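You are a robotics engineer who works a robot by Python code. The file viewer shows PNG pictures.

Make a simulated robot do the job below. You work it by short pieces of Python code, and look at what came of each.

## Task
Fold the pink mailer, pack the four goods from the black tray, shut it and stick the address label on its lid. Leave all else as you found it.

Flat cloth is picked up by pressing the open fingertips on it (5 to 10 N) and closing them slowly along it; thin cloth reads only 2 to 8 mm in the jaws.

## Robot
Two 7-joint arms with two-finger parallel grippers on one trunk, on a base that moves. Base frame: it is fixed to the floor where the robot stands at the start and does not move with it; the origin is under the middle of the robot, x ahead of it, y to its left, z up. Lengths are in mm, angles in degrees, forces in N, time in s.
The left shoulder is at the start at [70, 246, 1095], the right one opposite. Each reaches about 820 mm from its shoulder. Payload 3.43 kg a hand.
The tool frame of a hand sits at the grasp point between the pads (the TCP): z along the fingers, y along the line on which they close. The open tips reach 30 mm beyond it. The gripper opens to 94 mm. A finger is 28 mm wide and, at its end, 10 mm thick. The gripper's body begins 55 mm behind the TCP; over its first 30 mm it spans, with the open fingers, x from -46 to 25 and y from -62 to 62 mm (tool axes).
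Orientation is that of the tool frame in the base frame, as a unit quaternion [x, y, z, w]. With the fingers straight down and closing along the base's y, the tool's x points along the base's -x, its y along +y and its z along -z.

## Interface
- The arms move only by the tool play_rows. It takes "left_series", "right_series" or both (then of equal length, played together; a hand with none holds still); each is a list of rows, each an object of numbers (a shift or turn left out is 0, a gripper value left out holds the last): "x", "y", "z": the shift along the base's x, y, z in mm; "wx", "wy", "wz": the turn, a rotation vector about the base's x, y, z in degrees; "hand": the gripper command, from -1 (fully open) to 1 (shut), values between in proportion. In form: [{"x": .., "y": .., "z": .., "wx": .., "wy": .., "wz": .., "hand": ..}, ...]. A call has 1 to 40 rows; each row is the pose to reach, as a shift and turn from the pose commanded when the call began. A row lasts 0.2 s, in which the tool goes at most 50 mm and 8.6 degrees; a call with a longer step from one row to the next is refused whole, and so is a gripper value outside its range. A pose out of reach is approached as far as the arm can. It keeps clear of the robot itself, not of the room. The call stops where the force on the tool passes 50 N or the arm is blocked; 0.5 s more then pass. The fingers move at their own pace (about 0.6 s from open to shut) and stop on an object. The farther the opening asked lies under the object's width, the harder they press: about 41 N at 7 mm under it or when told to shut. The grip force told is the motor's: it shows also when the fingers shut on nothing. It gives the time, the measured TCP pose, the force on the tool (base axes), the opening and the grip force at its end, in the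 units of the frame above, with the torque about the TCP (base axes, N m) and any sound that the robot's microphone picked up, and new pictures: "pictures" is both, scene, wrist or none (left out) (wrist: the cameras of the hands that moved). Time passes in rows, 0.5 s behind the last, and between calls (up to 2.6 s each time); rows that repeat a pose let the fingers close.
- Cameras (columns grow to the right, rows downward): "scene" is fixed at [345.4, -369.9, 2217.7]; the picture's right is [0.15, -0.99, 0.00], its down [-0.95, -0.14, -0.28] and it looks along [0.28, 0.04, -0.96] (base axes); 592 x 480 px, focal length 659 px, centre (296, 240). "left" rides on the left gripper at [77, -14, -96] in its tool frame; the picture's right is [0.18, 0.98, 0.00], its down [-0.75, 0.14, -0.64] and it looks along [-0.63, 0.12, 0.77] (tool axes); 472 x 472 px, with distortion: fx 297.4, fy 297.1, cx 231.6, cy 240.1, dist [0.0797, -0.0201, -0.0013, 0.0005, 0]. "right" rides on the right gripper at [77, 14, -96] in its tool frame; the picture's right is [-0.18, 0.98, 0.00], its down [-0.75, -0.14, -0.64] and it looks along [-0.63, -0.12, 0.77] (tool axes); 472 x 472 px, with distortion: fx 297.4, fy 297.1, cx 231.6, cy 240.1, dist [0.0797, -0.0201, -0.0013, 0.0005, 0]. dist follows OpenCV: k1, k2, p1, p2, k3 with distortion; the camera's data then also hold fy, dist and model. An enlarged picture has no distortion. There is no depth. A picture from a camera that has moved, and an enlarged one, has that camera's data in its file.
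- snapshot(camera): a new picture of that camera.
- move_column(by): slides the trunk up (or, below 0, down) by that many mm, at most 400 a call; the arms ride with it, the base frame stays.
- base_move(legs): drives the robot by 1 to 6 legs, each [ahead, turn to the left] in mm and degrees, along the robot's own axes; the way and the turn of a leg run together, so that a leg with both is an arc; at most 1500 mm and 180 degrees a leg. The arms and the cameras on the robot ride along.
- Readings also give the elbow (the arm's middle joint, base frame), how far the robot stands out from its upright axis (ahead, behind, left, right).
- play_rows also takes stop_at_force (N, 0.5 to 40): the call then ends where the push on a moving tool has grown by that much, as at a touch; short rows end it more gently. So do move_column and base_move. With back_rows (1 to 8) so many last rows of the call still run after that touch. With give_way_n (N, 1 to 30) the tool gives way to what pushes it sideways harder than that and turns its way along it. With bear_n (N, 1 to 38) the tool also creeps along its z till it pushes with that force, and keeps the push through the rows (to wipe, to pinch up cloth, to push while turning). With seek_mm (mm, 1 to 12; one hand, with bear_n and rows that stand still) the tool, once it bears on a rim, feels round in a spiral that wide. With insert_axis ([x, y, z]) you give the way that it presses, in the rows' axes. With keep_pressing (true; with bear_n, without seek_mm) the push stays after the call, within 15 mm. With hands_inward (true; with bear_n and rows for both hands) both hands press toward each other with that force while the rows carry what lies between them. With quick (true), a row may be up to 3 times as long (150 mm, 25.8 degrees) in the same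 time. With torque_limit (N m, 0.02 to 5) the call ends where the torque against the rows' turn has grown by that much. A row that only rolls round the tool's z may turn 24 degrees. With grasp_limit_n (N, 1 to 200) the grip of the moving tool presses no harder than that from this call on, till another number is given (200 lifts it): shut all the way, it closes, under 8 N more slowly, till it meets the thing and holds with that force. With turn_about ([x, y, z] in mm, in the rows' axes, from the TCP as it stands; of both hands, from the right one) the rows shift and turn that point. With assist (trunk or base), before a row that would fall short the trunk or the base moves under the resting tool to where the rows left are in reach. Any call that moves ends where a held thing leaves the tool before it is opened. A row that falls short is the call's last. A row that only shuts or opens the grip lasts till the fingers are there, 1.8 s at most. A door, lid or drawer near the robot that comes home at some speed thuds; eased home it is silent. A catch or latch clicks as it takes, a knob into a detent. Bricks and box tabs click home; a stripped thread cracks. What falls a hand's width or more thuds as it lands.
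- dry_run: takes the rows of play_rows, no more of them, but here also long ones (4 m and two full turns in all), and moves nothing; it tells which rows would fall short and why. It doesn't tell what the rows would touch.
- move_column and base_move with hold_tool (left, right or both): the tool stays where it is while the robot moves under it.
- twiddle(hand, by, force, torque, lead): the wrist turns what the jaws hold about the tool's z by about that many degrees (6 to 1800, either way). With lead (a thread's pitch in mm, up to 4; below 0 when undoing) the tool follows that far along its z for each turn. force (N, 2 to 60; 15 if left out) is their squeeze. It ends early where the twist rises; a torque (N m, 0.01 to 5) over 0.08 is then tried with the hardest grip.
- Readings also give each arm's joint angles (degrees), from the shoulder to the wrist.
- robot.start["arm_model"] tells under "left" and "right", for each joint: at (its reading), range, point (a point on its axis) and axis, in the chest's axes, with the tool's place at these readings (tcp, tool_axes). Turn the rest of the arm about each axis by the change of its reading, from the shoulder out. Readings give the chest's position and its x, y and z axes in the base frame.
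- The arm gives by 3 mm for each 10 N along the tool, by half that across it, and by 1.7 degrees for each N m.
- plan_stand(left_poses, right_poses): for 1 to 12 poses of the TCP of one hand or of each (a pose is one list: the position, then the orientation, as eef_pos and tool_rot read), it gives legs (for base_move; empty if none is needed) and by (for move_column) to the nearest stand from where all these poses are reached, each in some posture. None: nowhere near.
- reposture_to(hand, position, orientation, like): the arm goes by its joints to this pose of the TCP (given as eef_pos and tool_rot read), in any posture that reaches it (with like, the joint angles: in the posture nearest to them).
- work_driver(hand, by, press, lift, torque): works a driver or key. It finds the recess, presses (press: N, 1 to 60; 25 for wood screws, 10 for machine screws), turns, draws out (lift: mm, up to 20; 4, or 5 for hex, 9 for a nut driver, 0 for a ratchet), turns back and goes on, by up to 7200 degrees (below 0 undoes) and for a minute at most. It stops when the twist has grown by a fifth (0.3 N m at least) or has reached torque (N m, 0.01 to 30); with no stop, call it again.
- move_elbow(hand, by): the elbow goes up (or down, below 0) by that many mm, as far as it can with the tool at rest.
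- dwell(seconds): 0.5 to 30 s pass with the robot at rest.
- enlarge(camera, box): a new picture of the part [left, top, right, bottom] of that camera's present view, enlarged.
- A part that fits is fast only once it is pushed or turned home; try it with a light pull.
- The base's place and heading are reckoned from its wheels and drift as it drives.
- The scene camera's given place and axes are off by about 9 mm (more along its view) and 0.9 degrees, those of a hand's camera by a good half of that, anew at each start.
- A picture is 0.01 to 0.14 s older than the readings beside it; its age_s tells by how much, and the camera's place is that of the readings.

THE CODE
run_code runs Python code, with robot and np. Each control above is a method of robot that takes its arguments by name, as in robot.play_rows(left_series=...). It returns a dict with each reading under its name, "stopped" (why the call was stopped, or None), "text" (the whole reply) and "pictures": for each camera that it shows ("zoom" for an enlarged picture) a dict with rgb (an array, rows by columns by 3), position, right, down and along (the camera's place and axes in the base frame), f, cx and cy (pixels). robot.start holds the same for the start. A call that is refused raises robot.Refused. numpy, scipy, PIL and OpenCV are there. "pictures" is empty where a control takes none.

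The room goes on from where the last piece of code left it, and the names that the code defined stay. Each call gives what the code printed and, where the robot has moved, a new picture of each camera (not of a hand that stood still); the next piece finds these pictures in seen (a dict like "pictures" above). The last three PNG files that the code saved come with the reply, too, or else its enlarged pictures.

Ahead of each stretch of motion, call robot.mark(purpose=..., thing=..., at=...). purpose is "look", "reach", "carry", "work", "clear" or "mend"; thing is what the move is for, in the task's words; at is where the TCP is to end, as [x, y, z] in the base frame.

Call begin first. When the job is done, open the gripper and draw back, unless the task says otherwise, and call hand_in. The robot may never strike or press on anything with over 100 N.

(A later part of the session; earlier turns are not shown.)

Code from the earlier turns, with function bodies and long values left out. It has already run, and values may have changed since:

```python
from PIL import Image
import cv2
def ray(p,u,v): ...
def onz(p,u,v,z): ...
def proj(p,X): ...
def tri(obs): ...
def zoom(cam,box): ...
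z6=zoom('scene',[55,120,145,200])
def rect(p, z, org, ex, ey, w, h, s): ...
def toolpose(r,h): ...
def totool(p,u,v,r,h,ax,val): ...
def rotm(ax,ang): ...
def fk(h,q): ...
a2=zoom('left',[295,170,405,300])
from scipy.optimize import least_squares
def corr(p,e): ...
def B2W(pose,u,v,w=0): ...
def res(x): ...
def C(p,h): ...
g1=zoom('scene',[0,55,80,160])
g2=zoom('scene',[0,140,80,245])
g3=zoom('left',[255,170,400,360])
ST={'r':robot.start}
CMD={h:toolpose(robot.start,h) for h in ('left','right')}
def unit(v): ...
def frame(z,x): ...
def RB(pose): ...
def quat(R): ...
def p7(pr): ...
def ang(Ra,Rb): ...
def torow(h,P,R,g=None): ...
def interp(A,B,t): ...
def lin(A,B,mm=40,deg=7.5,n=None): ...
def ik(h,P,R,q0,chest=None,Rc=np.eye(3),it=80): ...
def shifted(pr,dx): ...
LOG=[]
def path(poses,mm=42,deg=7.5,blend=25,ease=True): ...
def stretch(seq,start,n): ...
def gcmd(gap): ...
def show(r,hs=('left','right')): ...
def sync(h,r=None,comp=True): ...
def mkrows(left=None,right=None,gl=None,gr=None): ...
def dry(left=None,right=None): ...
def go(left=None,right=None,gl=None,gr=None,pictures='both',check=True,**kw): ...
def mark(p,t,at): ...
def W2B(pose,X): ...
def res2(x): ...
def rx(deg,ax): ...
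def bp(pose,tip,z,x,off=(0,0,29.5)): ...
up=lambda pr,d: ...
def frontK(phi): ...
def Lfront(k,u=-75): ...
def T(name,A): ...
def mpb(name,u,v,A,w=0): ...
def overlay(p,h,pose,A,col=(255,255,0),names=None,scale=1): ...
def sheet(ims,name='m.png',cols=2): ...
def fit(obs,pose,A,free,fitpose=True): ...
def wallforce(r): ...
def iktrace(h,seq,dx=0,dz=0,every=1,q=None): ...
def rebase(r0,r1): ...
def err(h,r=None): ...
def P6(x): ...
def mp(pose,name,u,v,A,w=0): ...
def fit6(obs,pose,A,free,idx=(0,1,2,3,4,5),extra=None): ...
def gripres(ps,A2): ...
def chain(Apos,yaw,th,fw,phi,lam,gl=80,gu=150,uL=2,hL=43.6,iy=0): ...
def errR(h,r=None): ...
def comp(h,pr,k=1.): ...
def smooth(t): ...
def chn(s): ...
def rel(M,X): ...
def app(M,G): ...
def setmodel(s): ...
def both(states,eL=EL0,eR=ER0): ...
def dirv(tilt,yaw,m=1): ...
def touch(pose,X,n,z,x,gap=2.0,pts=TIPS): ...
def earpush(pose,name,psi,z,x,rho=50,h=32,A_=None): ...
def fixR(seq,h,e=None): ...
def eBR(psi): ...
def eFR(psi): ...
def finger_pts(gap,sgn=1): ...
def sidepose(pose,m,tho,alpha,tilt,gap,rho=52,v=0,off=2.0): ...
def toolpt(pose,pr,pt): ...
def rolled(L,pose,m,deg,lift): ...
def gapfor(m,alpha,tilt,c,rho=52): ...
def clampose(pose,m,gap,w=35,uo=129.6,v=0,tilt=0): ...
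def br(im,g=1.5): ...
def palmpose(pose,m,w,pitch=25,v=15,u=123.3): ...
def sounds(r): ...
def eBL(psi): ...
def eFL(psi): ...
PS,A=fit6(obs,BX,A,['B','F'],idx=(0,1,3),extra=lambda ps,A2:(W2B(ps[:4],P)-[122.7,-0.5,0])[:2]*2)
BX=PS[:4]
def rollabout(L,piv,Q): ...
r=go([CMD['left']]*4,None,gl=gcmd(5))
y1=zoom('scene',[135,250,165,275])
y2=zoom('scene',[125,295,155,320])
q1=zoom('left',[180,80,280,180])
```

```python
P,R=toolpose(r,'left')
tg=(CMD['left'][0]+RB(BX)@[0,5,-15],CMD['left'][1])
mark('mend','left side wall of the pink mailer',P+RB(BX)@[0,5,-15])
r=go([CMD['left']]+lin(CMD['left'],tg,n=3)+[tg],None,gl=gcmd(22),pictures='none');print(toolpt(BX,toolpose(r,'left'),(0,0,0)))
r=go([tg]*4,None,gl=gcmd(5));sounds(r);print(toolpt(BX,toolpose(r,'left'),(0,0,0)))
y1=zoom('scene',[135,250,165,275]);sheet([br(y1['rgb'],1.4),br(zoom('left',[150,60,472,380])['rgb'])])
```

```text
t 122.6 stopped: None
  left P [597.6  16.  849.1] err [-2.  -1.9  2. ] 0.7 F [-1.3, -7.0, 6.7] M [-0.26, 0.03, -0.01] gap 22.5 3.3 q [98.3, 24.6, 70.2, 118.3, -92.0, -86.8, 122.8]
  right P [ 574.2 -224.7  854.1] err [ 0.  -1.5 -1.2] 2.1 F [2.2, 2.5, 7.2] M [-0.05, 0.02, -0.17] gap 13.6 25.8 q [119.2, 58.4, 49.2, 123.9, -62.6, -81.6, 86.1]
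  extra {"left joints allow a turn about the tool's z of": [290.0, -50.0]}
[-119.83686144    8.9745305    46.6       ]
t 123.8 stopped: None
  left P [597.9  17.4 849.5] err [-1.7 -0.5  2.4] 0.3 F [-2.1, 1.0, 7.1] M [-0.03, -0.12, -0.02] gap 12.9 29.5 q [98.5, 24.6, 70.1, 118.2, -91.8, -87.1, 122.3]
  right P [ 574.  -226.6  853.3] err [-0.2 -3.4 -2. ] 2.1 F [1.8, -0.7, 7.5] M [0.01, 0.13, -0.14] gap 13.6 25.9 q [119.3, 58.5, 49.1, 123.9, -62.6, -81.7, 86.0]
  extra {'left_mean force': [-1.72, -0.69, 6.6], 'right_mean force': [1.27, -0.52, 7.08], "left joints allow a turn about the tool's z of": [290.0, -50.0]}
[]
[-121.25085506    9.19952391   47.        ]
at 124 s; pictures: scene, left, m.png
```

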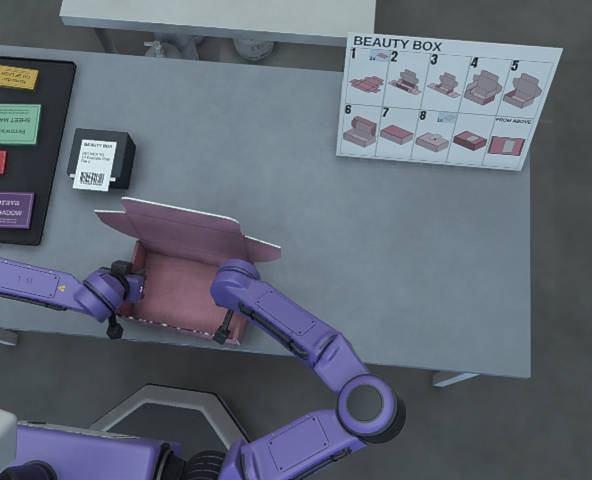

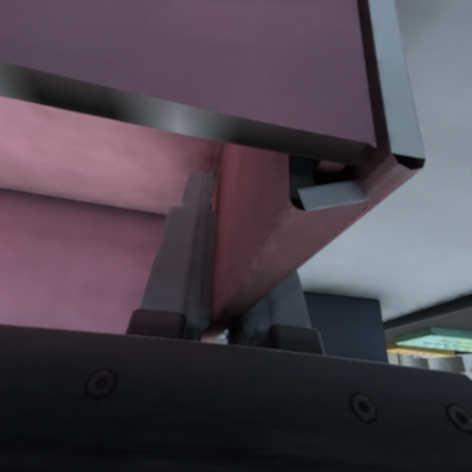

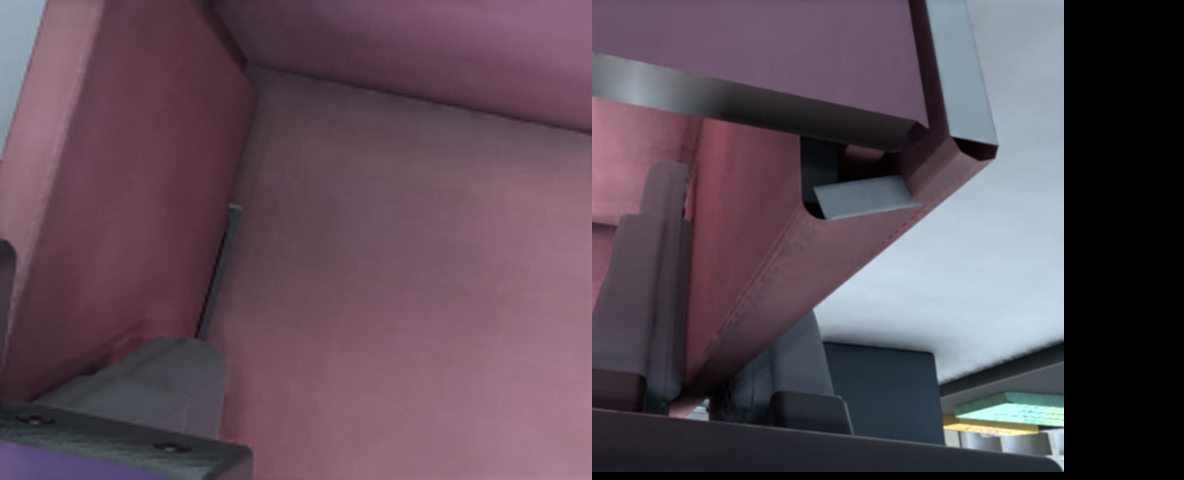

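```python
mark('work','left side wall of the pink mailer',toolpose(r,'left')[0]+[0,0,-11])
r=go([CMD['left']]*9,None,gl=gcmd(13),bear_n=36,insert_axis=[0,0,-1],keep_pressing=True);sounds(r);print(toolpt(BX,toolpose(r,'left'),(0,0,0)))
y1=zoom('scene',[135,250,165,275]);sheet([br(y1['rgb'],1.4),br(zoom('left',[150,100,472,420])['rgb'])])
```

```text
t 125.8 stopped: None
  left P [599.1  17.5 839.8] err [-1.5  0.8  9.6] 0.0 F [2.7, 4.3, 35.1] M [0.01, 1.28, -0.06] gap 14.5 5.8 q [97.6, 24.1, 69.4, 116.7, -91.7, -85.5, 121.4]
  right P [ 573.9 -226.4  853.3] err [-0.3 -3.2 -2. ] 2.1 F [4.0, -1.4, 6.2] M [0.03, 0.05, -0.16] gap 13.6 26.0 q [119.1, 58.4, 49.2, 123.6, -62.5, -81.6, 85.8]
  extra {'left_mean force': [1.74, 1.55, 24.82], 'left_still pressing with': 36, 'right_mean force': [2.89, -0.64, 6.23], "left joints allow a turn about the tool's z of": [290.0, -50.0]}
[]
[-121.4146393    10.39249277   37.3       ]
at 126 s; pictures: scene, left, m.png
```

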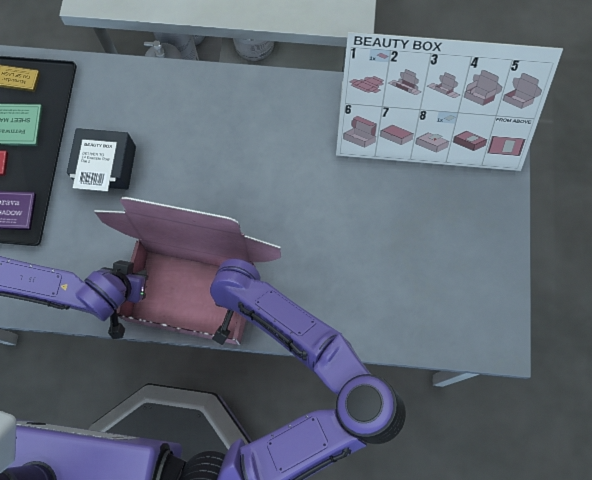

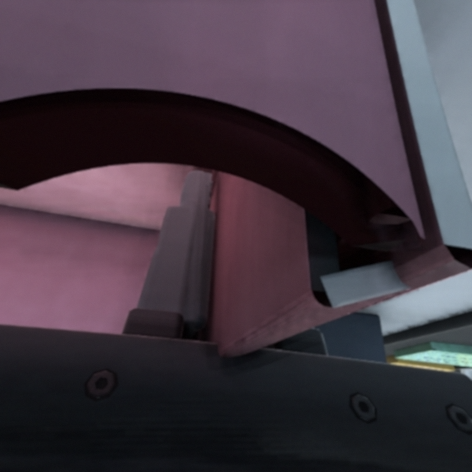

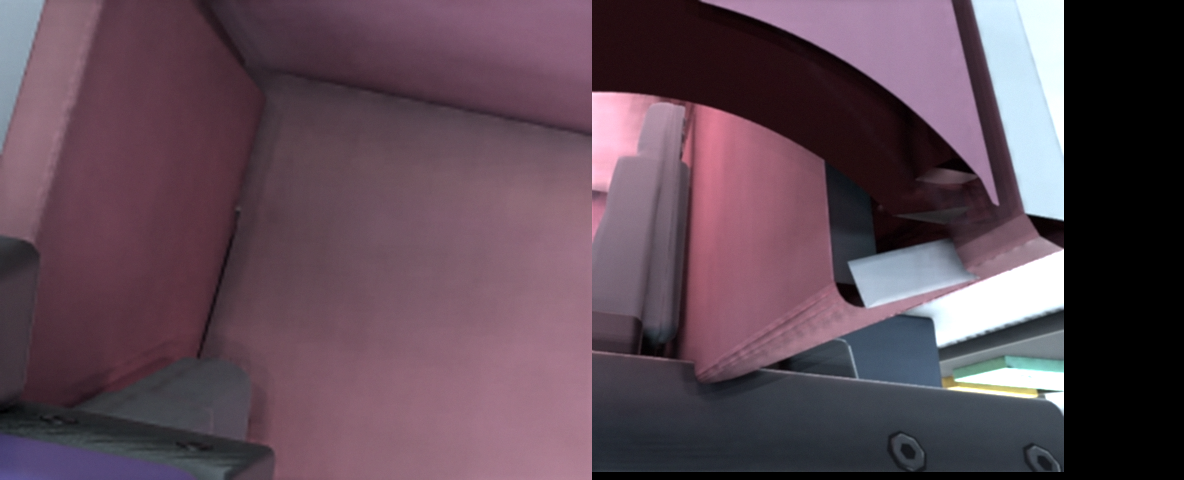

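```python
r=go([CMD['left']]*6,None,gl=gcmd(9.8),bear_n=38,insert_axis=[0,0,-1],keep_pressing=True);sounds(r);print(toolpt(BX,toolpose(r,'left'),(0,0,0)))
y1=zoom('scene',[135,250,165,275]);sheet([br(y1['rgb'],1.4),br(zoom('left',[150,100,472,420])['rgb'])])
```

```text
t 127.3 stopped: None
  left P [599.   17.6 839.7] err [-1.6  0.4 10.2] 0.0 F [2.5, 1.8, 37.4] M [0.1, 1.34, 0.02] gap 13.6 20.0 q [97.6, 24.2, 69.4, 116.7, -91.7, -85.3, 121.3]
  right P [ 573.6 -226.5  853.3] err [-0.6 -3.3 -2. ] 2.2 F [4.3, 0.0, 5.2] M [0.0, 0.16, -0.19] gap 13.6 26.1 q [119.1, 58.4, 49.2, 123.7, -62.5, -81.6, 85.9]
  extra {'left_mean force': [1.87, 2.04, 37.61], 'left_still pressing with': 38, 'right_mean force': [4.1, -0.15, 5.11], "left joints allow a turn about the tool's z of": [290.0, -50.0]}
[]
[-121.50917012   10.28730758   37.2       ]
at 127 s; pictures: scene, m.png
```

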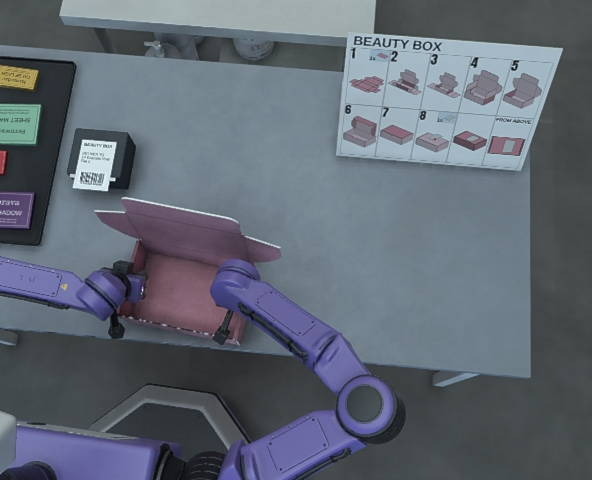

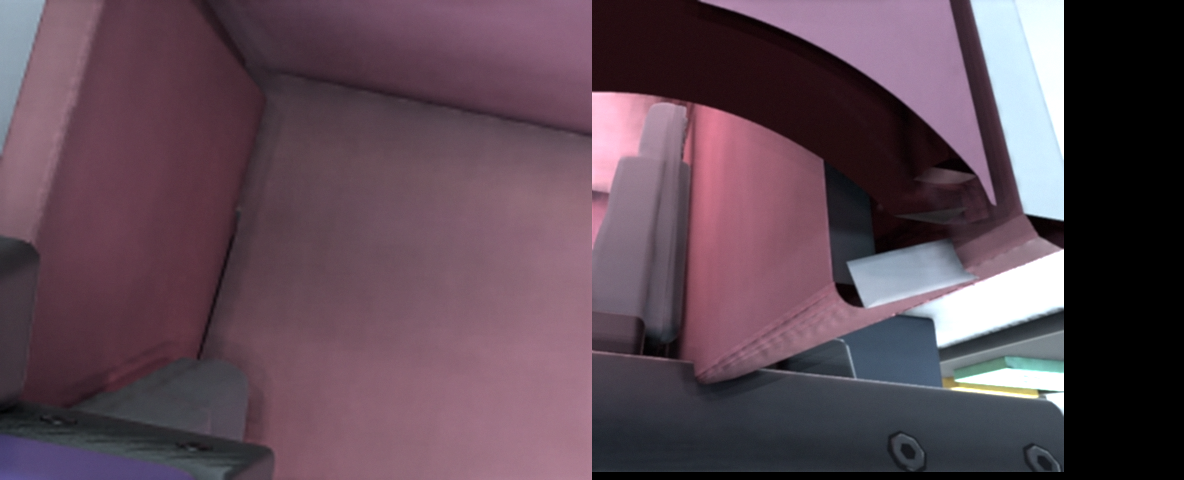

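```python
r=go([CMD['left']]*5,None,gl=gcmd(3),bear_n=38,insert_axis=[0,0,-1],keep_pressing=True);sounds(r);print(toolpt(BX,toolpose(r,'left'),(0,0,0)))
y1=zoom('scene',[135,250,165,275]);sheet([br(y1['rgb'],1.4),br(zoom('left',[150,100,472,420])['rgb'])])
```

```text
t 128.8 stopped: None
  left P [599.   17.7 839.6] err [-1.8  0.7 10.3] 0.0 F [1.5, 4.1, 37.5] M [0.33, 1.56, -0.07] gap 12.6 40.8 q [97.8, 24.0, 69.2, 116.5, -91.4, -85.5, 121.1]
  right P [ 573.3 -227.   854.4] err [-0.9 -3.8 -0.9] 2.3 F [2.5, -0.1, 3.7] M [-0.01, -0.16, -0.26] gap 13.6 26.0 q [119.1, 58.4, 49.1, 123.7, -62.5, -81.6, 86.0]
  extra {'left_mean force': [1.7, 4.08, 38.1], 'left_still pressing with': 38, 'right_mean force': [3.39, -0.68, 4.89], "left joints allow a turn about the tool's z of": [290.0, -50.0]}
[]
[-121.60902812   10.2819804    37.1       ]
at 129 s; pictures: scene, m.png
```

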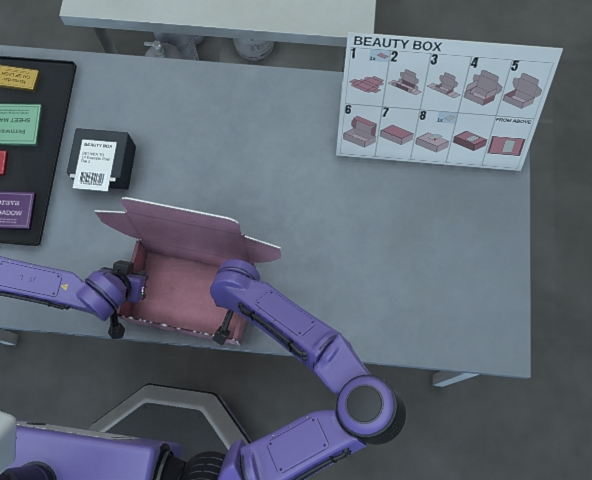

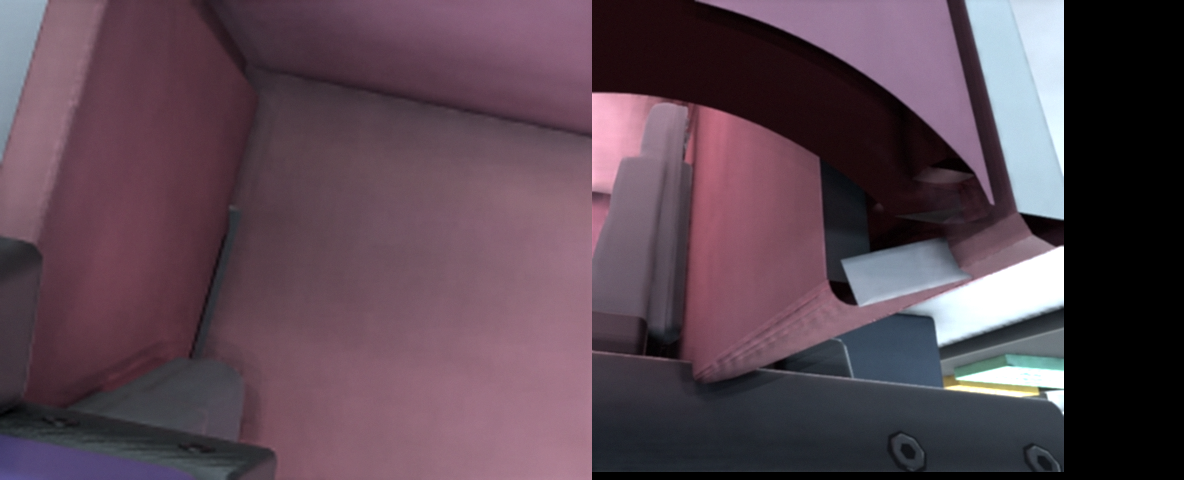

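```python
r=go([CMD['left']]*6,None,gl=gcmd(18),bear_n=38,insert_axis=[0,0,-1],keep_pressing=True);sounds(r);print(toolpt(BX,toolpose(r,'left'),(0,0,0)))
y1=zoom('scene',[135,250,165,275]);sheet([br(y1['rgb'],1.4),br(zoom('left',[150,100,472,420])['rgb'])])
```

```text
t 130.3 stopped: None
  left P [597.7  15.8 837.6] err [-2.   0.2 10.4] 0.0 F [-0.2, 0.3, 37.4] M [0.11, 1.66, -0.09] gap 17.9 0.1 q [97.6, 24.0, 69.3, 116.1, -90.5, -84.9, 120.0]
  right P [ 573.2 -227.   854.4] err [-1.  -3.8 -0.9] 2.3 F [3.0, 0.3, 5.3] M [-0.03, 0.08, -0.21] gap 13.6 25.8 q [119.1, 58.4, 49.1, 123.7, -62.5, -81.6, 86.0]
  extra {'left_mean force': [0.02, 1.49, 35.96], 'left_still pressing with': 38, 'right_mean force': [3.23, -0.15, 4.76], "left joints allow a turn about the tool's z of": [290.0, -50.0], 'heard': 'click, click'}
['heard: click, click']
[-119.64247261    9.08504288   35.1       ]
at 130 s; pictures: scene, left, m.png
```

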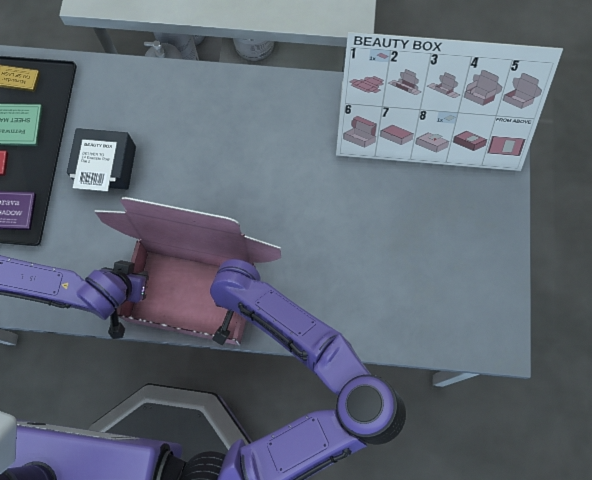

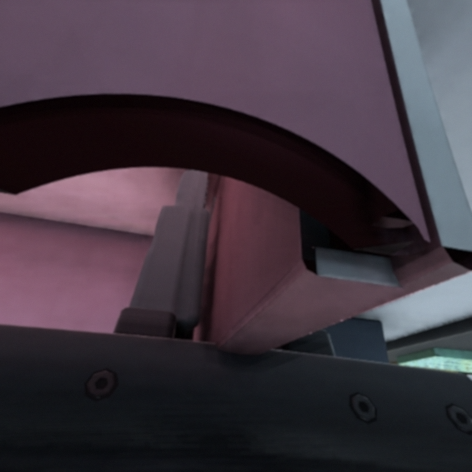

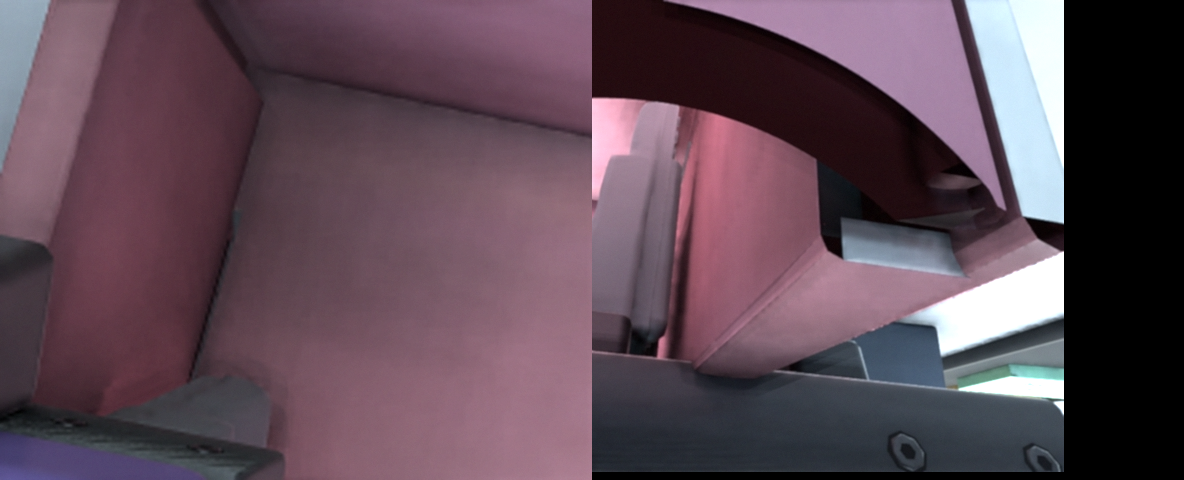

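```python
g1c,g2c,g3c=C(g1,'scene'),C(g2,'scene'),C(g3,'left')
print('palette',tri([(g2c,158,240),(g3c,118,157)]),tri([(g2c,130,403),(g3c,140,41)]))
print('mask',tri([(g1c,189,227),(g3c,88,362)]),tri([(g1c,163,405),(g3c,105,281)]))
print('lash',tri([(g1c,177,71),(g3c,93,424)]),tri([(g1c,152,158),(g3c,108,393)]))
print('red',tri([(g2c,27,50),(g3c,200,270)]))
for n,z_,P_ in (('pal',820,[(118,157),(140,41),(381,59),(352,147)]),('mask',820,[(88,362),(105,281),(225,285),(245,368)]),('lash',820,[(93,424),(108,393),(218,403),(203,436)])):
    print(n,[onz(g3c,*p,z_).round(0) for p in P_])
Image.fromarray(cv2.resize(np.hstack([g3['rgb'],a2['rgb']]),None,fx=1.4,fy=1.4,interpolation=cv2.INTER_CUBIC)).save('g.png')
```

```text
palette (array([764.5140518 , 286.65300361, 816.18959781]), [0.4, 0.4]) (array([678.37344395, 273.87637598, 824.182259  ]), [1.1, 1.1])
mask (array([979.71152164, 325.50405811, 814.41589231]), [0.4, 0.4]) (array([880.83321552, 312.61496604, 815.35488653]), [1.2, 1.2])
lash (array([1065.18218981,  352.79675279,  816.6662611 ]), [0.3, 0.3]) (array([1013.44795162,  351.90771079,  818.52723711]), [0.5, 0.5])
red (array([852.9602047 , 374.90935309, 818.1033475 ]), [0.6, 0.6])
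pal [array([762., 286., 820.]), array([680., 274., 820.]), array([665., 412., 820.]), array([727., 426., 820.])]
mask [array([972., 323., 820.]), array([875., 309., 820.]), array([863., 397., 820.]), array([955., 451., 820.])]
lash [array([1060.,  351.,  820.]), array([1011.,  351.,  820.]), array([1007.,  448.,  820.]), array([1060.,  454.,  820.])]
at 130 s; pictures: g.png
```

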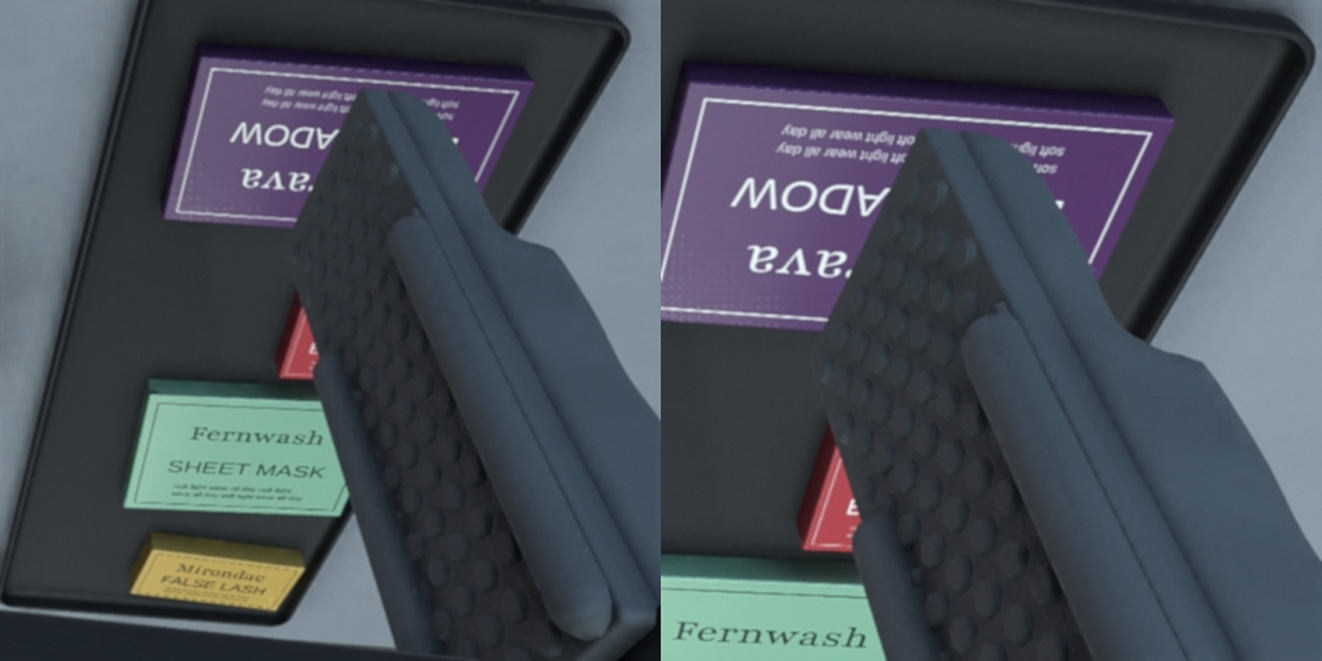

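```python
def virt(pr,stand):
    "the pose that stands to the present robot as pr would to a robot at stand (x,y,heading)"
    x0,y0,h0=ST['r']['robot x, y, heading'];Q=rx(h0-stand[2],(0,0,1))
    return np.array([x0,y0,0])+Q@(pr[0]-[stand[0],stand[1],0]),Q@pr[1]
def vdry(stand,left=None,right=None):
    kw={}
    if left:kw['left_series']=[torow('left',*virt(p,stand)) for p in left]
    if right:kw['right_series']=[torow('right',*virt(p,stand)) for p in right]
    print(stand,robot.dry_run(**kw)['text'][:420])
BN=np.array([672,-80,802.5,-26.])
MK=np.array([922,385,804,7.5])
def two(pose,half,w,tilt=6):
    return [bp(pose,(m*half,0,w),dirv(tilt,0,m),(0,-1,0),off=(0,m*10,26)) for m in(-1,1)]
S1=(320,200,12);S2=(320,200,-22)
mL,mR=two(MK,68,5);bL,bR=two(BN,68,5)
vdry(S1,[up(mL,150),mL,up(mL,150)],[up(mR,150),mR,up(mR,150)])
vdry(S2,[up(bL,150),bL],[up(bR,150),bR])
def one(x,y,z,yaw,lean=0): return bp([x,y,z,yaw],(0,0,0),dirv(lean,0,-1),(-1,0,0))
for nm,p in (('pal',one(713,349,805,7,10)),('lash',one(1037,402,805,2,10)),('red',one(835,410,805,5,10))):
    b_=one(BN[0],BN[1],815,BN[3],10);print(nm,end=' ');vdry(S2,[up(p,100),p,up(p,120),up(b_,110),b_])
```

```text
(320, 200, 12) every row is in reach
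(320, 200, -22) every row is in reach
pal (320, 200, -22) left hand would fall short: row 1, 2, 3, 4 (row 1: joint 4 at its end (1 is at the shoulder); short by 146.0 mm and 26.0 degrees; another posture of the arm reaches the last pose; with assist the robot looks for a place from which the rows are in reach)
lash (320, 200, -22) every row is in reach
red (320, 200, -22) every row is in reach
at 130 s; pictures: scene
```

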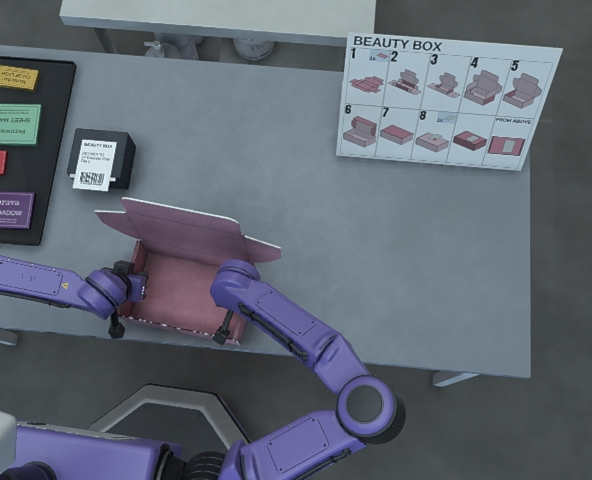

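```python
P,R=toolpose(ST['r'],'left');CMD['left']=(P+[1.5,0,-10.4],R)
def rob(fwd,lat,z,stand=None):
    x0,y0,h0=stand or ST['r']['robot x, y, heading'];t=np.radians(h0)
    return np.array([x0+fwd*np.cos(t)-lat*np.sin(t),y0+fwd*np.sin(t)+lat*np.cos(t),z])
Lout=(P-R[:,2]*35+[0,0,62],R)
Lcar=(rob(420,130,990),frame(dirv(6,0,-1)[[1,0,2]]*[1,-1,1],(-1,0,0)))
print(Lcar[1][:,2])
pl=[up(CMD['left'],8)]+path([up(CMD['left'],14),(P-R[:,2]*12+[0,0,20],R),Lout,Lcar],blend=30,mm=35)
mark('clear','left side wall of the pink mailer',Lcar[0])
r=go(pl,None,gl=gcmd(32),pictures='scene');sounds(r)
sync('left',comp=False)
y1=zoom('scene',[80,180,300,360])
A.update(rL=90,iL=90,B=85.5,F=88)
sheet([overlay(y1,'scene',BX,A),y1['rgb']])
```

```text
[ 0.         -0.10452846 -0.9945219 ]
t 132.7 stopped: None
  left P [577.3 129.2 984. ] err [-0.4  1.7 -6. ] 2.6 F [-0.3, -1.2, 0.5] M [0.0, 0.01, -0.02] gap 31.8 0.1 q [113.5, 50.1, 79.1, 120.4, -43.1, -99.5, 99.4]
  right P [ 574.3 -226.1  853.9] err [ 0.1 -2.9 -1.4] 2.1 F [-1.7, -0.8, 5.7] M [0.0, -0.49, -0.13] gap 13.6 26.0 q [119.5, 58.6, 49.2, 124.1, -62.5, -81.8, 86.0]
  extra {"left joints allow a turn about the tool's z of": [310.0, -150.0]}
[]
at 133 s; pictures: scene, left, m.png
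```

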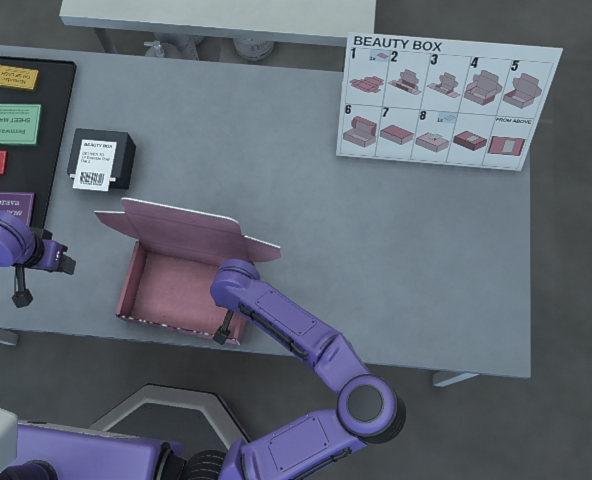

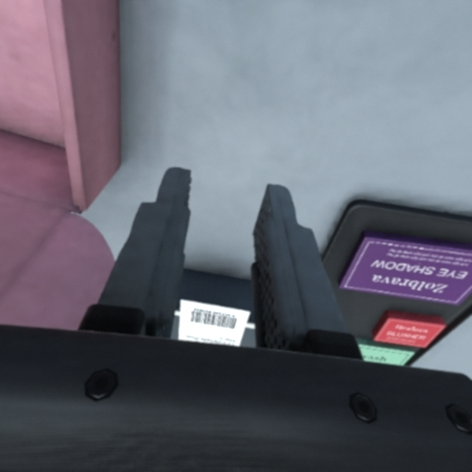

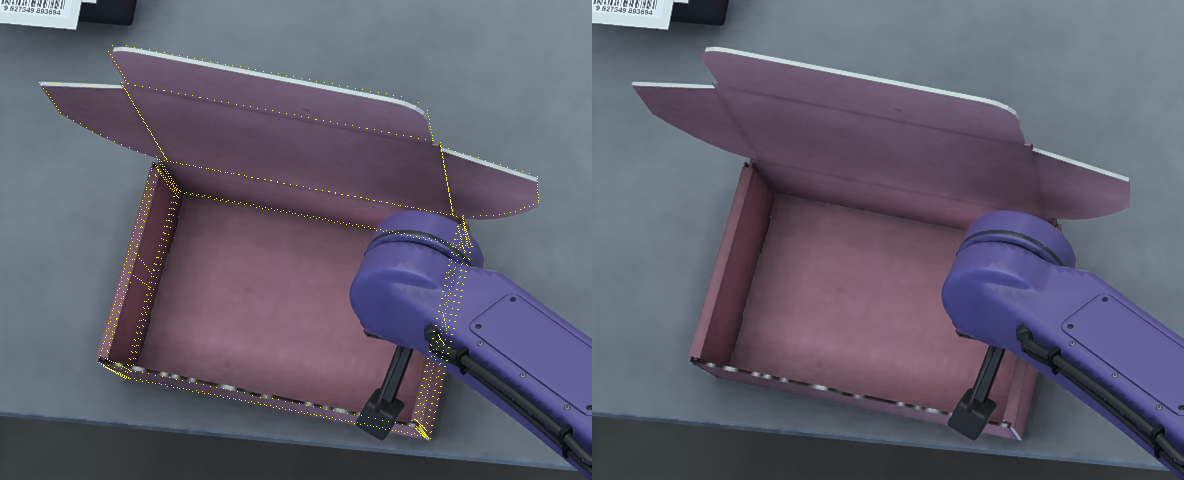

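```python
def xform(pr,a,b):
    Q=RB(b)@RB(a).T;return np.array(b[:3])+Q@(pr[0]-np.array(a[:3])),Q@pr[1]
Rnew=xform(CMD['right'],BX,BN)
n=9;seq=[up(xform(CMD['right'],BX,BX+(BN-BX)*smooth(t)),7*min(1,np.sin(np.pi*t)*2.5)) for t in np.linspace(0,1,n+1)[1:]]
seq[-1]=up(Rnew,2)
mark('carry','pink mailer',Rnew[0])
r=go(None,seq+[seq[-1]],gr=[gcmd(9)]*n+[gcmd(32)],pictures='none')
sync('right',comp=False)
Rcar=(rob(410,-60,990),frame((0,.1045,-.9945),(-1,0,0)))
pr=path([CMD['right'],up(CMD['right'],85),Rcar],blend=40,mm=38)
mark('clear','pink mailer',Rcar[0])
r=go(None,pr);sounds(r);print(r['right_elbow'],r['left_elbow'],r['stands out'])
BX=BN.copy();y1=zoom('scene',[80,130,300,330])
sheet([overlay(y1,'scene',BX,A),y1['rgb']])
```

```text
t 134.9 stopped: None
  left P [577.5 129.3 983.9] err [ 0.2  0.1 -0.1] 0.2 F [-0.3, 0.3, 1.0] M [-0.01, 0.01, 0.0] gap 31.8 0.0 q [113.4, 50.2, 79.0, 120.5, -43.2, -99.4, 99.3]
  right P [ 617.3 -190.9  853.7] err [-0.5 -3.6 -3.6] 2.1 F [0.0, -0.7, -0.3] M [-0.01, -0.01, 0.02] gap 32.1 0.1 q [117.5, 45.5, 50.0, 113.3, -57.9, -76.7, 106.2]
  extra {"right joints allow a turn about the tool's z of": [140.0, -290.0]}
t 136.8 stopped: None
  left P [577.6 129.4 983.9] err [ 0.3  0.2 -0.1] 0.2 F [0.3, 0.0, -0.6] M [0.0, 0.03, -0.01] gap 31.8 0.1 q [112.5, 50.3, 80.1, 120.5, -43.1, -100.3, 99.9]
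  right P [567.2 -61.3 989.8] err [-0.5  1.2 -0.2] 0.4 F [-0.5, -0.1, 0.6] M [0.0, -0.01, -0.02] gap 32.1 0.0 q [127.0, 34.1, 66.8, 115.1, -35.5, -85.7, 96.3]
  extra {"right joints allow a turn about the tool's z of": [140.0, -320.0]}
[]
[440.8, -387.0, 1235.7] [420.6, 448.3, 1168.4] [466.0, 272.0, 518.0, 457.0]
at 137 s; pictures: scene, right, m.png
```

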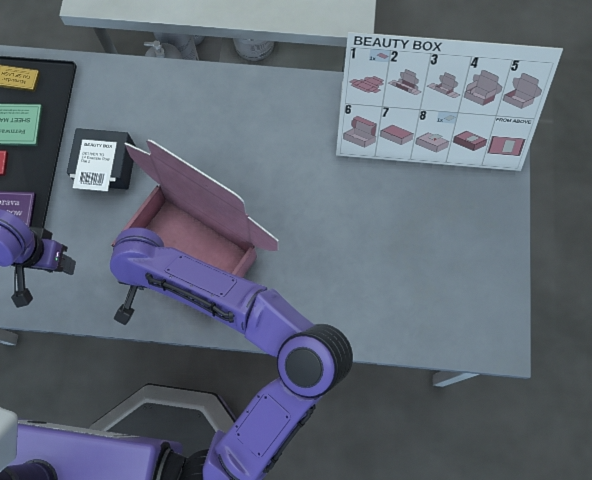

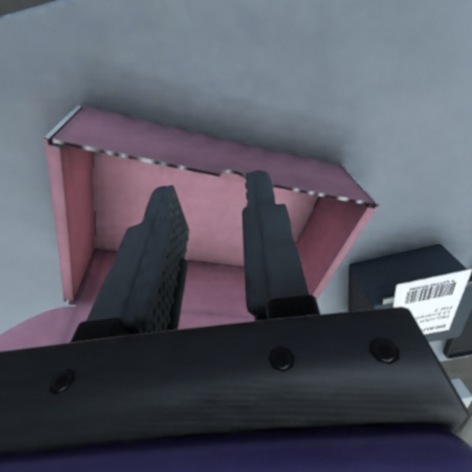

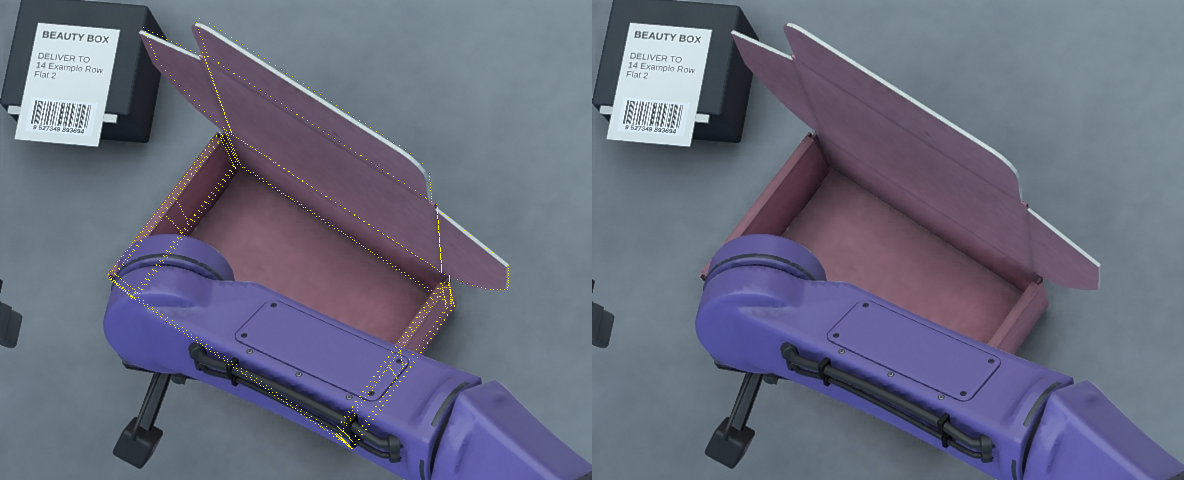

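```python
def endpose(st,legs):
    x_,y_,h_=st
    for a_,t_ in legs:
        for i in range(100):
            hh=np.radians(h_+t_/200);x_+=a_/100*np.cos(hh);y_+=a_/100*np.sin(hh);h_+=t_/100
    return np.array([x_,y_,h_])
st=ST['r']['robot x, y, heading']
so=least_squares(lambda z:endpose(st,[[35,z[0]],[z[1],0],[35,12-st[2]-z[0]]])[:2]-[310,200],[55,200])
legs=[[35,float(so.x[0])],[float(so.x[1]),0],[35,float(12-st[2]-so.x[0])]];print(legs)
sync('right',comp=False)
mark('reach','sheet mask',rob(420,130,984,(310,200,12)))
r0=ST['r'];r=robot.base_move(legs=legs);ST['r']=r;LOG.append(r);rebase(r0,r);show(r);print(r['robot x, y, heading']);sounds(r)
pl_=robot.snapshot(camera='left')['pictures']['left'];pr_=robot.snapshot(camera='right')['pictures']['right']
sheet([overlay(pl_,'left',BX,A),overlay(pr_,'right',BX,A)])
```

```text
[[35, 59.9715645223303], [191.5331594046902, 0], [35, -47.9715645223303]]
t 143.6 stopped: None
  left P [690.5 419.2 982.8] err [ 0.6  0.1 -1.5] 0.2 F [-0.3, -0.7, 0.7] M [0.01, -0.01, -0.02] gap 31.8 0.0 q [112.7, 50.4, 79.9, 120.5, -43.2, -100.0, 99.7]
  right P [724.1 229.8 989.4] err [ 2.3 -1.2 -0.6] 0.1 F [0.1, -0.8, -0.5] M [0.01, 0.03, 0.0] gap 32.1 0.1 q [127.2, 34.2, 66.6, 115.2, -35.5, -85.5, 96.2]
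[311.0, 200.5, 12.7]
[]
at 144 s; pictures: scene, right, left, m.png
```

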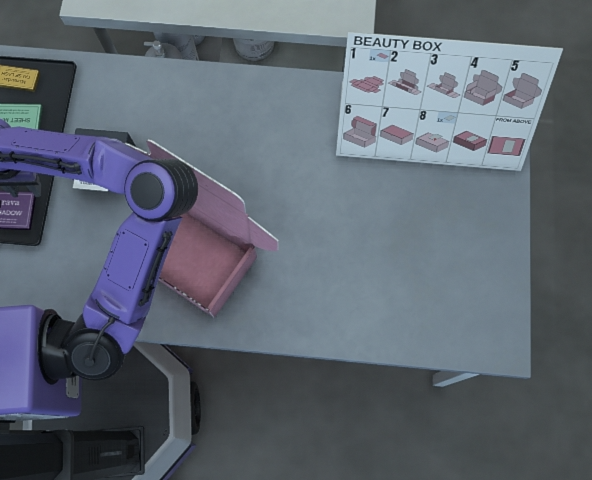

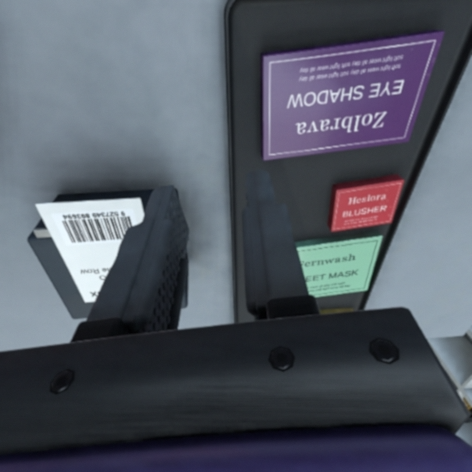

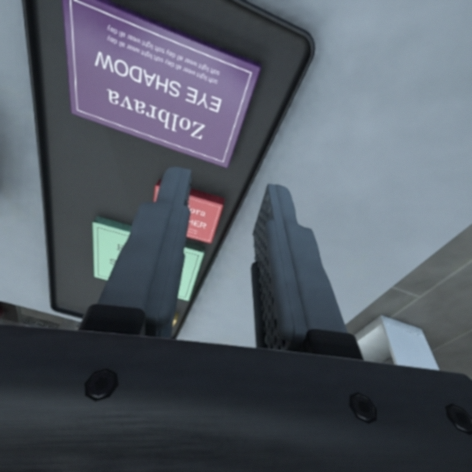

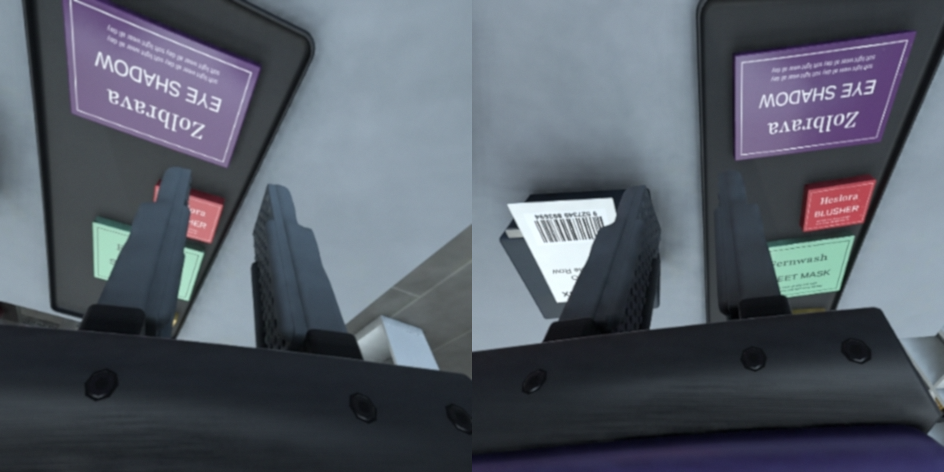

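```python
qL=zoom('left',[50,0,290,240]);qR=zoom('right',[240,10,460,230]);qL2=zoom('left',[80,170,240,330]);qR2=zoom('right',[280,165,430,315])
sheet([br(qL['rgb'],1.2),br(qR['rgb'],1.2),br(qL2['rgb'],1.2),br(qR2['rgb'],1.2)])
```

```text
at 144 s; pictures: m.png
```

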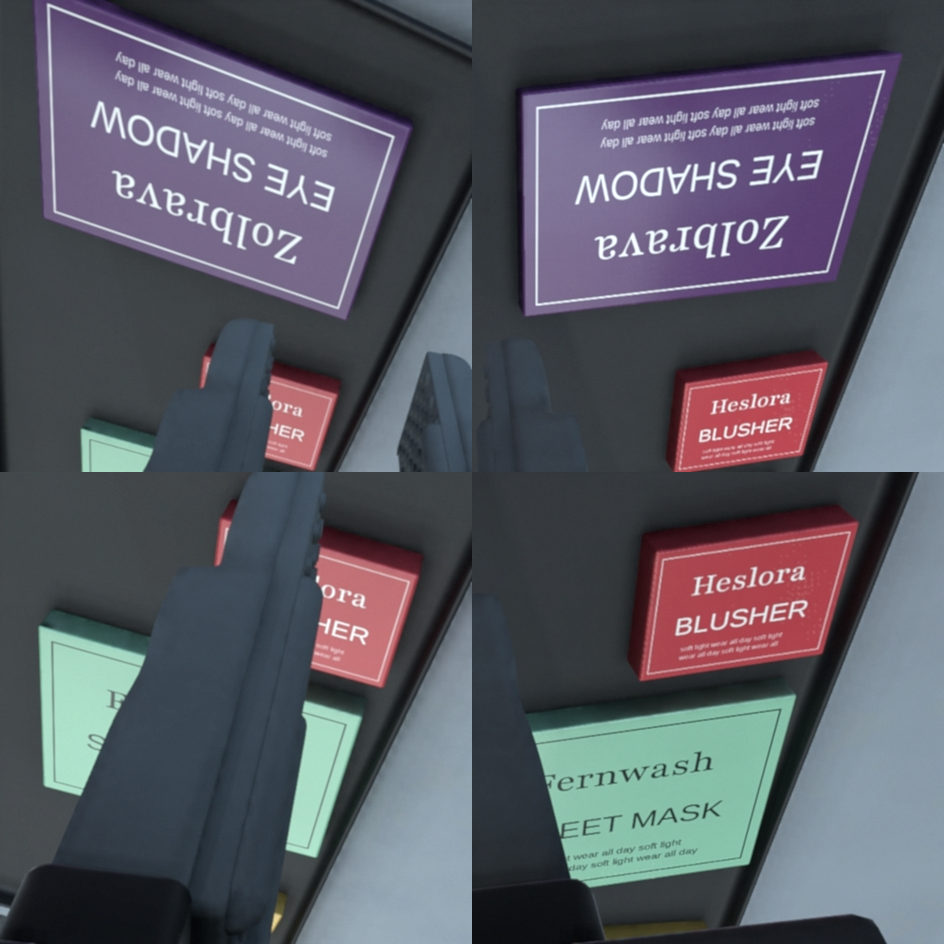

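```python
a_,b_,c_,d_=C(qL,'left'),C(qR,'right'),C(qL2,'left'),C(qR2,'right')
G={'palFarR':[(a_,44,217),(b_,53,315)],'palFarL':[(a_,346,319),(b_,364,279)],'palNearL':[(a_,412,127),(b_,430,53)],
'redNearL':[(c_,419,103),(d_,386,50)],'redFarL':[(c_,383,215),(d_,350,182)],'redNearR':[(c_,216,71),(d_,185,77)],
'maskNearL':[(c_,363,242),(d_,324,222)],'maskFarL':[(c_,317,385),(d_,277,392)]}
for k,o in G.items():print(k,*[np.round(v,1) for v in tri(o)])
for z_ in (813,816):print(z_,'maskNearR',onz(c_,39,156,z_).round(1),'maskFarR',onz(c_,44,313,z_).round(1),'palNearR',onz(b_,52,94,z_+4).round(1),'redFarR',onz(d_,168,209,z_+4).round(1))
print('label',onz(C(pr_,'right'),35,204,873+3.5).round(1),onz(C(pr_,'right'),142,198,873+3.5).round(1))
print('old label',onz(C(z6,'scene'),342,426,876.5).round(1),onz(C(z6,'scene'),133,408,876.5).round(1))
print('old pal',tri([(C(g2,'scene'),158,240),(C(g3,'left'),118,157)]),'old mask',tri([(C(g1,'scene'),189,227),(C(g3,'left'),88,362)]),tri([(C(g1,'scene'),163,405),(C(g3,'left'),105,281)]))
```

```text
palFarR [762.4 288.2 816.9] [0.5 0.5]
palFarL [747.6 425.3 816.8] [0.4 0.4]
palNearL [665.1 417.1 815.3] [0.4 0.4]
redNearL [788.2 438.  816.7] [0.5 0.5]
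redFarL [842.2 445.3 817.6] [0.6 0.6]
redNearR [799.6 370.  821.1] [4.3 4.3]
maskNearL [862.8 443.9 814.8] [0.9 0.9]
maskFarL [960.4 456.2 816.1] [0.6 0.6]
813 maskNearR [883.2 315.1 813. ] maskFarR [980.6 327.5 813. ] palNearR [680.6 279.7 817. ] redFarR [853.  377.9 817. ]
816 maskNearR [880.  316.1 816. ] maskFarR [976.2 328.4 816. ] palNearR [680.2 279.1 820. ] redFarR [850.6 376.2 820. ]
label [770.6 105.5 876.5] [766.8 181.9 876.5]
old label [770.9 102.4 876.5] [767.3 178.2 876.5]
old pal (array([764.5140518 , 286.65300361, 816.18959781]), [0.4, 0.4]) old mask (array([979.71152164, 325.50405811, 814.41589231]), [0.4, 0.4]) (array([880.83321552, 312.61496604, 815.35488653]), [1.2, 1.2])
at 144 s; pictures: none, as the robot has not moved
```

```python
q1=zoom('left',[165,225,245,325]);q2=zoom('right',[345,205,425,305]);q3=zoom('left',[20,200,130,330]);q4=zoom('left',[240,0,340,100])
def gam(im,g=.55): return (255*(im/255.)**g).astype('u1')
sheet([gam(q1['rgb']),gam(q2['rgb']),gam(q3['rgb']),gam(q4['rgb'])])
```

```text
at 144 s; pictures: m.png
```

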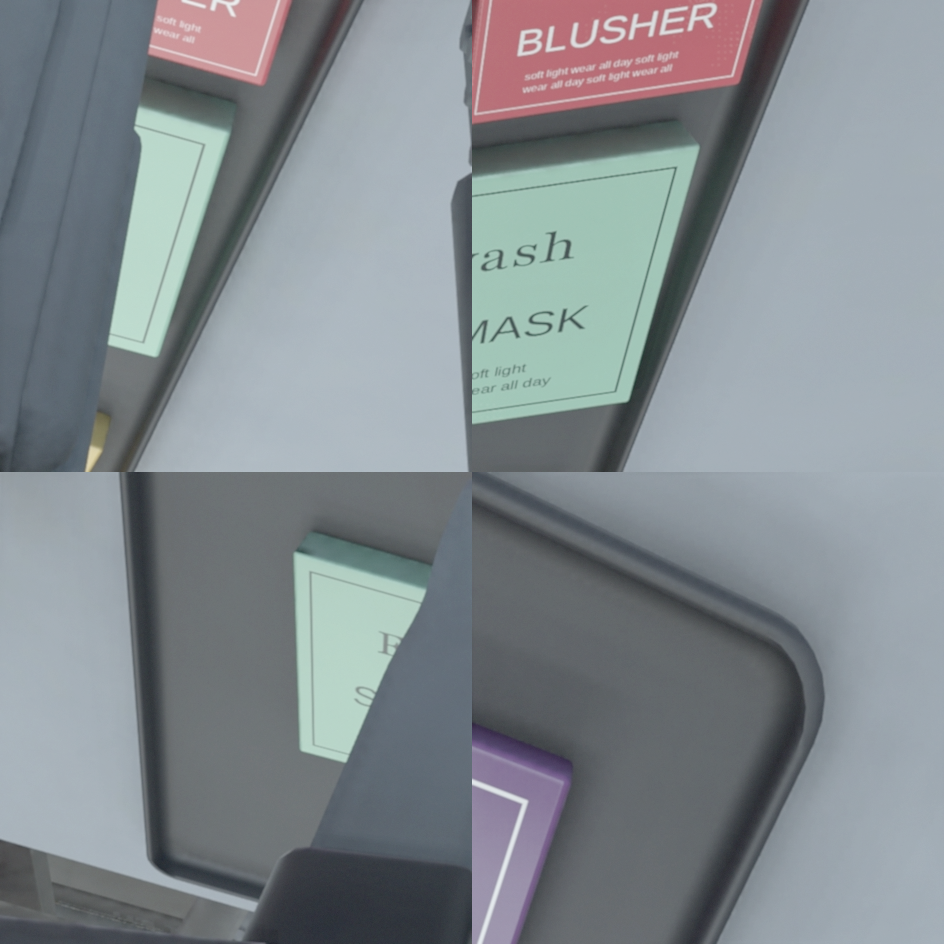

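```python
a_,b_,c_=C(q1,'left'),C(q2,'right'),C(q3,'left')
MK=np.array([920.8,386,803.,7.4])
for z_ in (806,810,814):
    print(z_,'outer L',[W2B(MK,onz(a_,*p,z_))[:2].round(1) for p in ((363,0),(250,236),(133,470))],'outer(R cam)',[W2B(MK,onz(b_,*p,z_))[:2].round(1) for p in ((336,0),(245,236),(150,470))])
print('foot L',[W2B(MK,onz(a_,*p,803.5))[:2].round(1) for p in ((335,0),(228,236),(118,470))],[W2B(MK,onz(b_,*p,803.5))[:2].round(1) for p in ((311,0),(133,470))])
print('rim R',[W2B(MK,onz(c_,*p,810))[:2].round(1) for p in ((121,10),(146,370))],'foot R',[W2B(MK,onz(c_,*p,803.5))[:2].round(1) for p in ((152,10),(168,370))])
print('mask',[W2B(MK,onz(a_,*p,815))[:2].round(1) for p in ((233,123),(158,357))],[W2B(MK,onz(b_,*p,815))[:2].round(1) for p in ((228,143),(157,402))],[W2B(MK,onz(c_,*p,815))[:2].round(1) for p in ((294,80),(300,280))])
print('mask bottom',tri([(a_,234,101),(b_,208,120)]),tri([(a_,233,123),(b_,228,143)]))
```

```text
806 outer L [array([-85.5, -95.3]), array([-79.1,  -3.7]), array([-68.4, 127.1])] outer(R cam) [array([-89.4, -83.5]), array([-84.6,  -5.2]), array([-76.6,  97.2])]
810 outer L [array([-85.1, -98.5]), array([-78.7,  -8.3]), array([-68.2, 120.5])] outer(R cam) [array([-86.4, -86.5]), array([-81.6,  -9.4]), array([-73.7,  91.6])]
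814 outer L [array([ -84.6, -101.7]), array([-78.4, -12.9]), array([-68. , 113.9])] outer(R cam) [array([-83.3, -89.6]), array([-78.6, -13.5]), array([-70.8,  86. ])]
foot L [array([-79.5, -90.9]), array([-73.5,   1.6]), array([-63.6, 133.5])] [array([-84.7, -82.7]), array([-72.4,  99.4])]
rim R [array([119.8, -53.3]), array([134.9, 148. ])] foot R [array([114.2, -50.8]), array([129.8, 154.9])]
mask [array([-64.8, -53.3]), array([-64.6,  49.1])] [array([-65.3, -49.4]), array([-66. ,  51.2])] [array([ 64.6, -49.6]), array([64.9, 50.6])]
mask bottom (array([861.63904799, 442.57714879, 806.27996633]), [0.7, 0.7]) (array([862.11177246, 443.87176147, 814.41607371]), [1.4, 1.4])
at 144 s; pictures: none, as the robot has not moved
```

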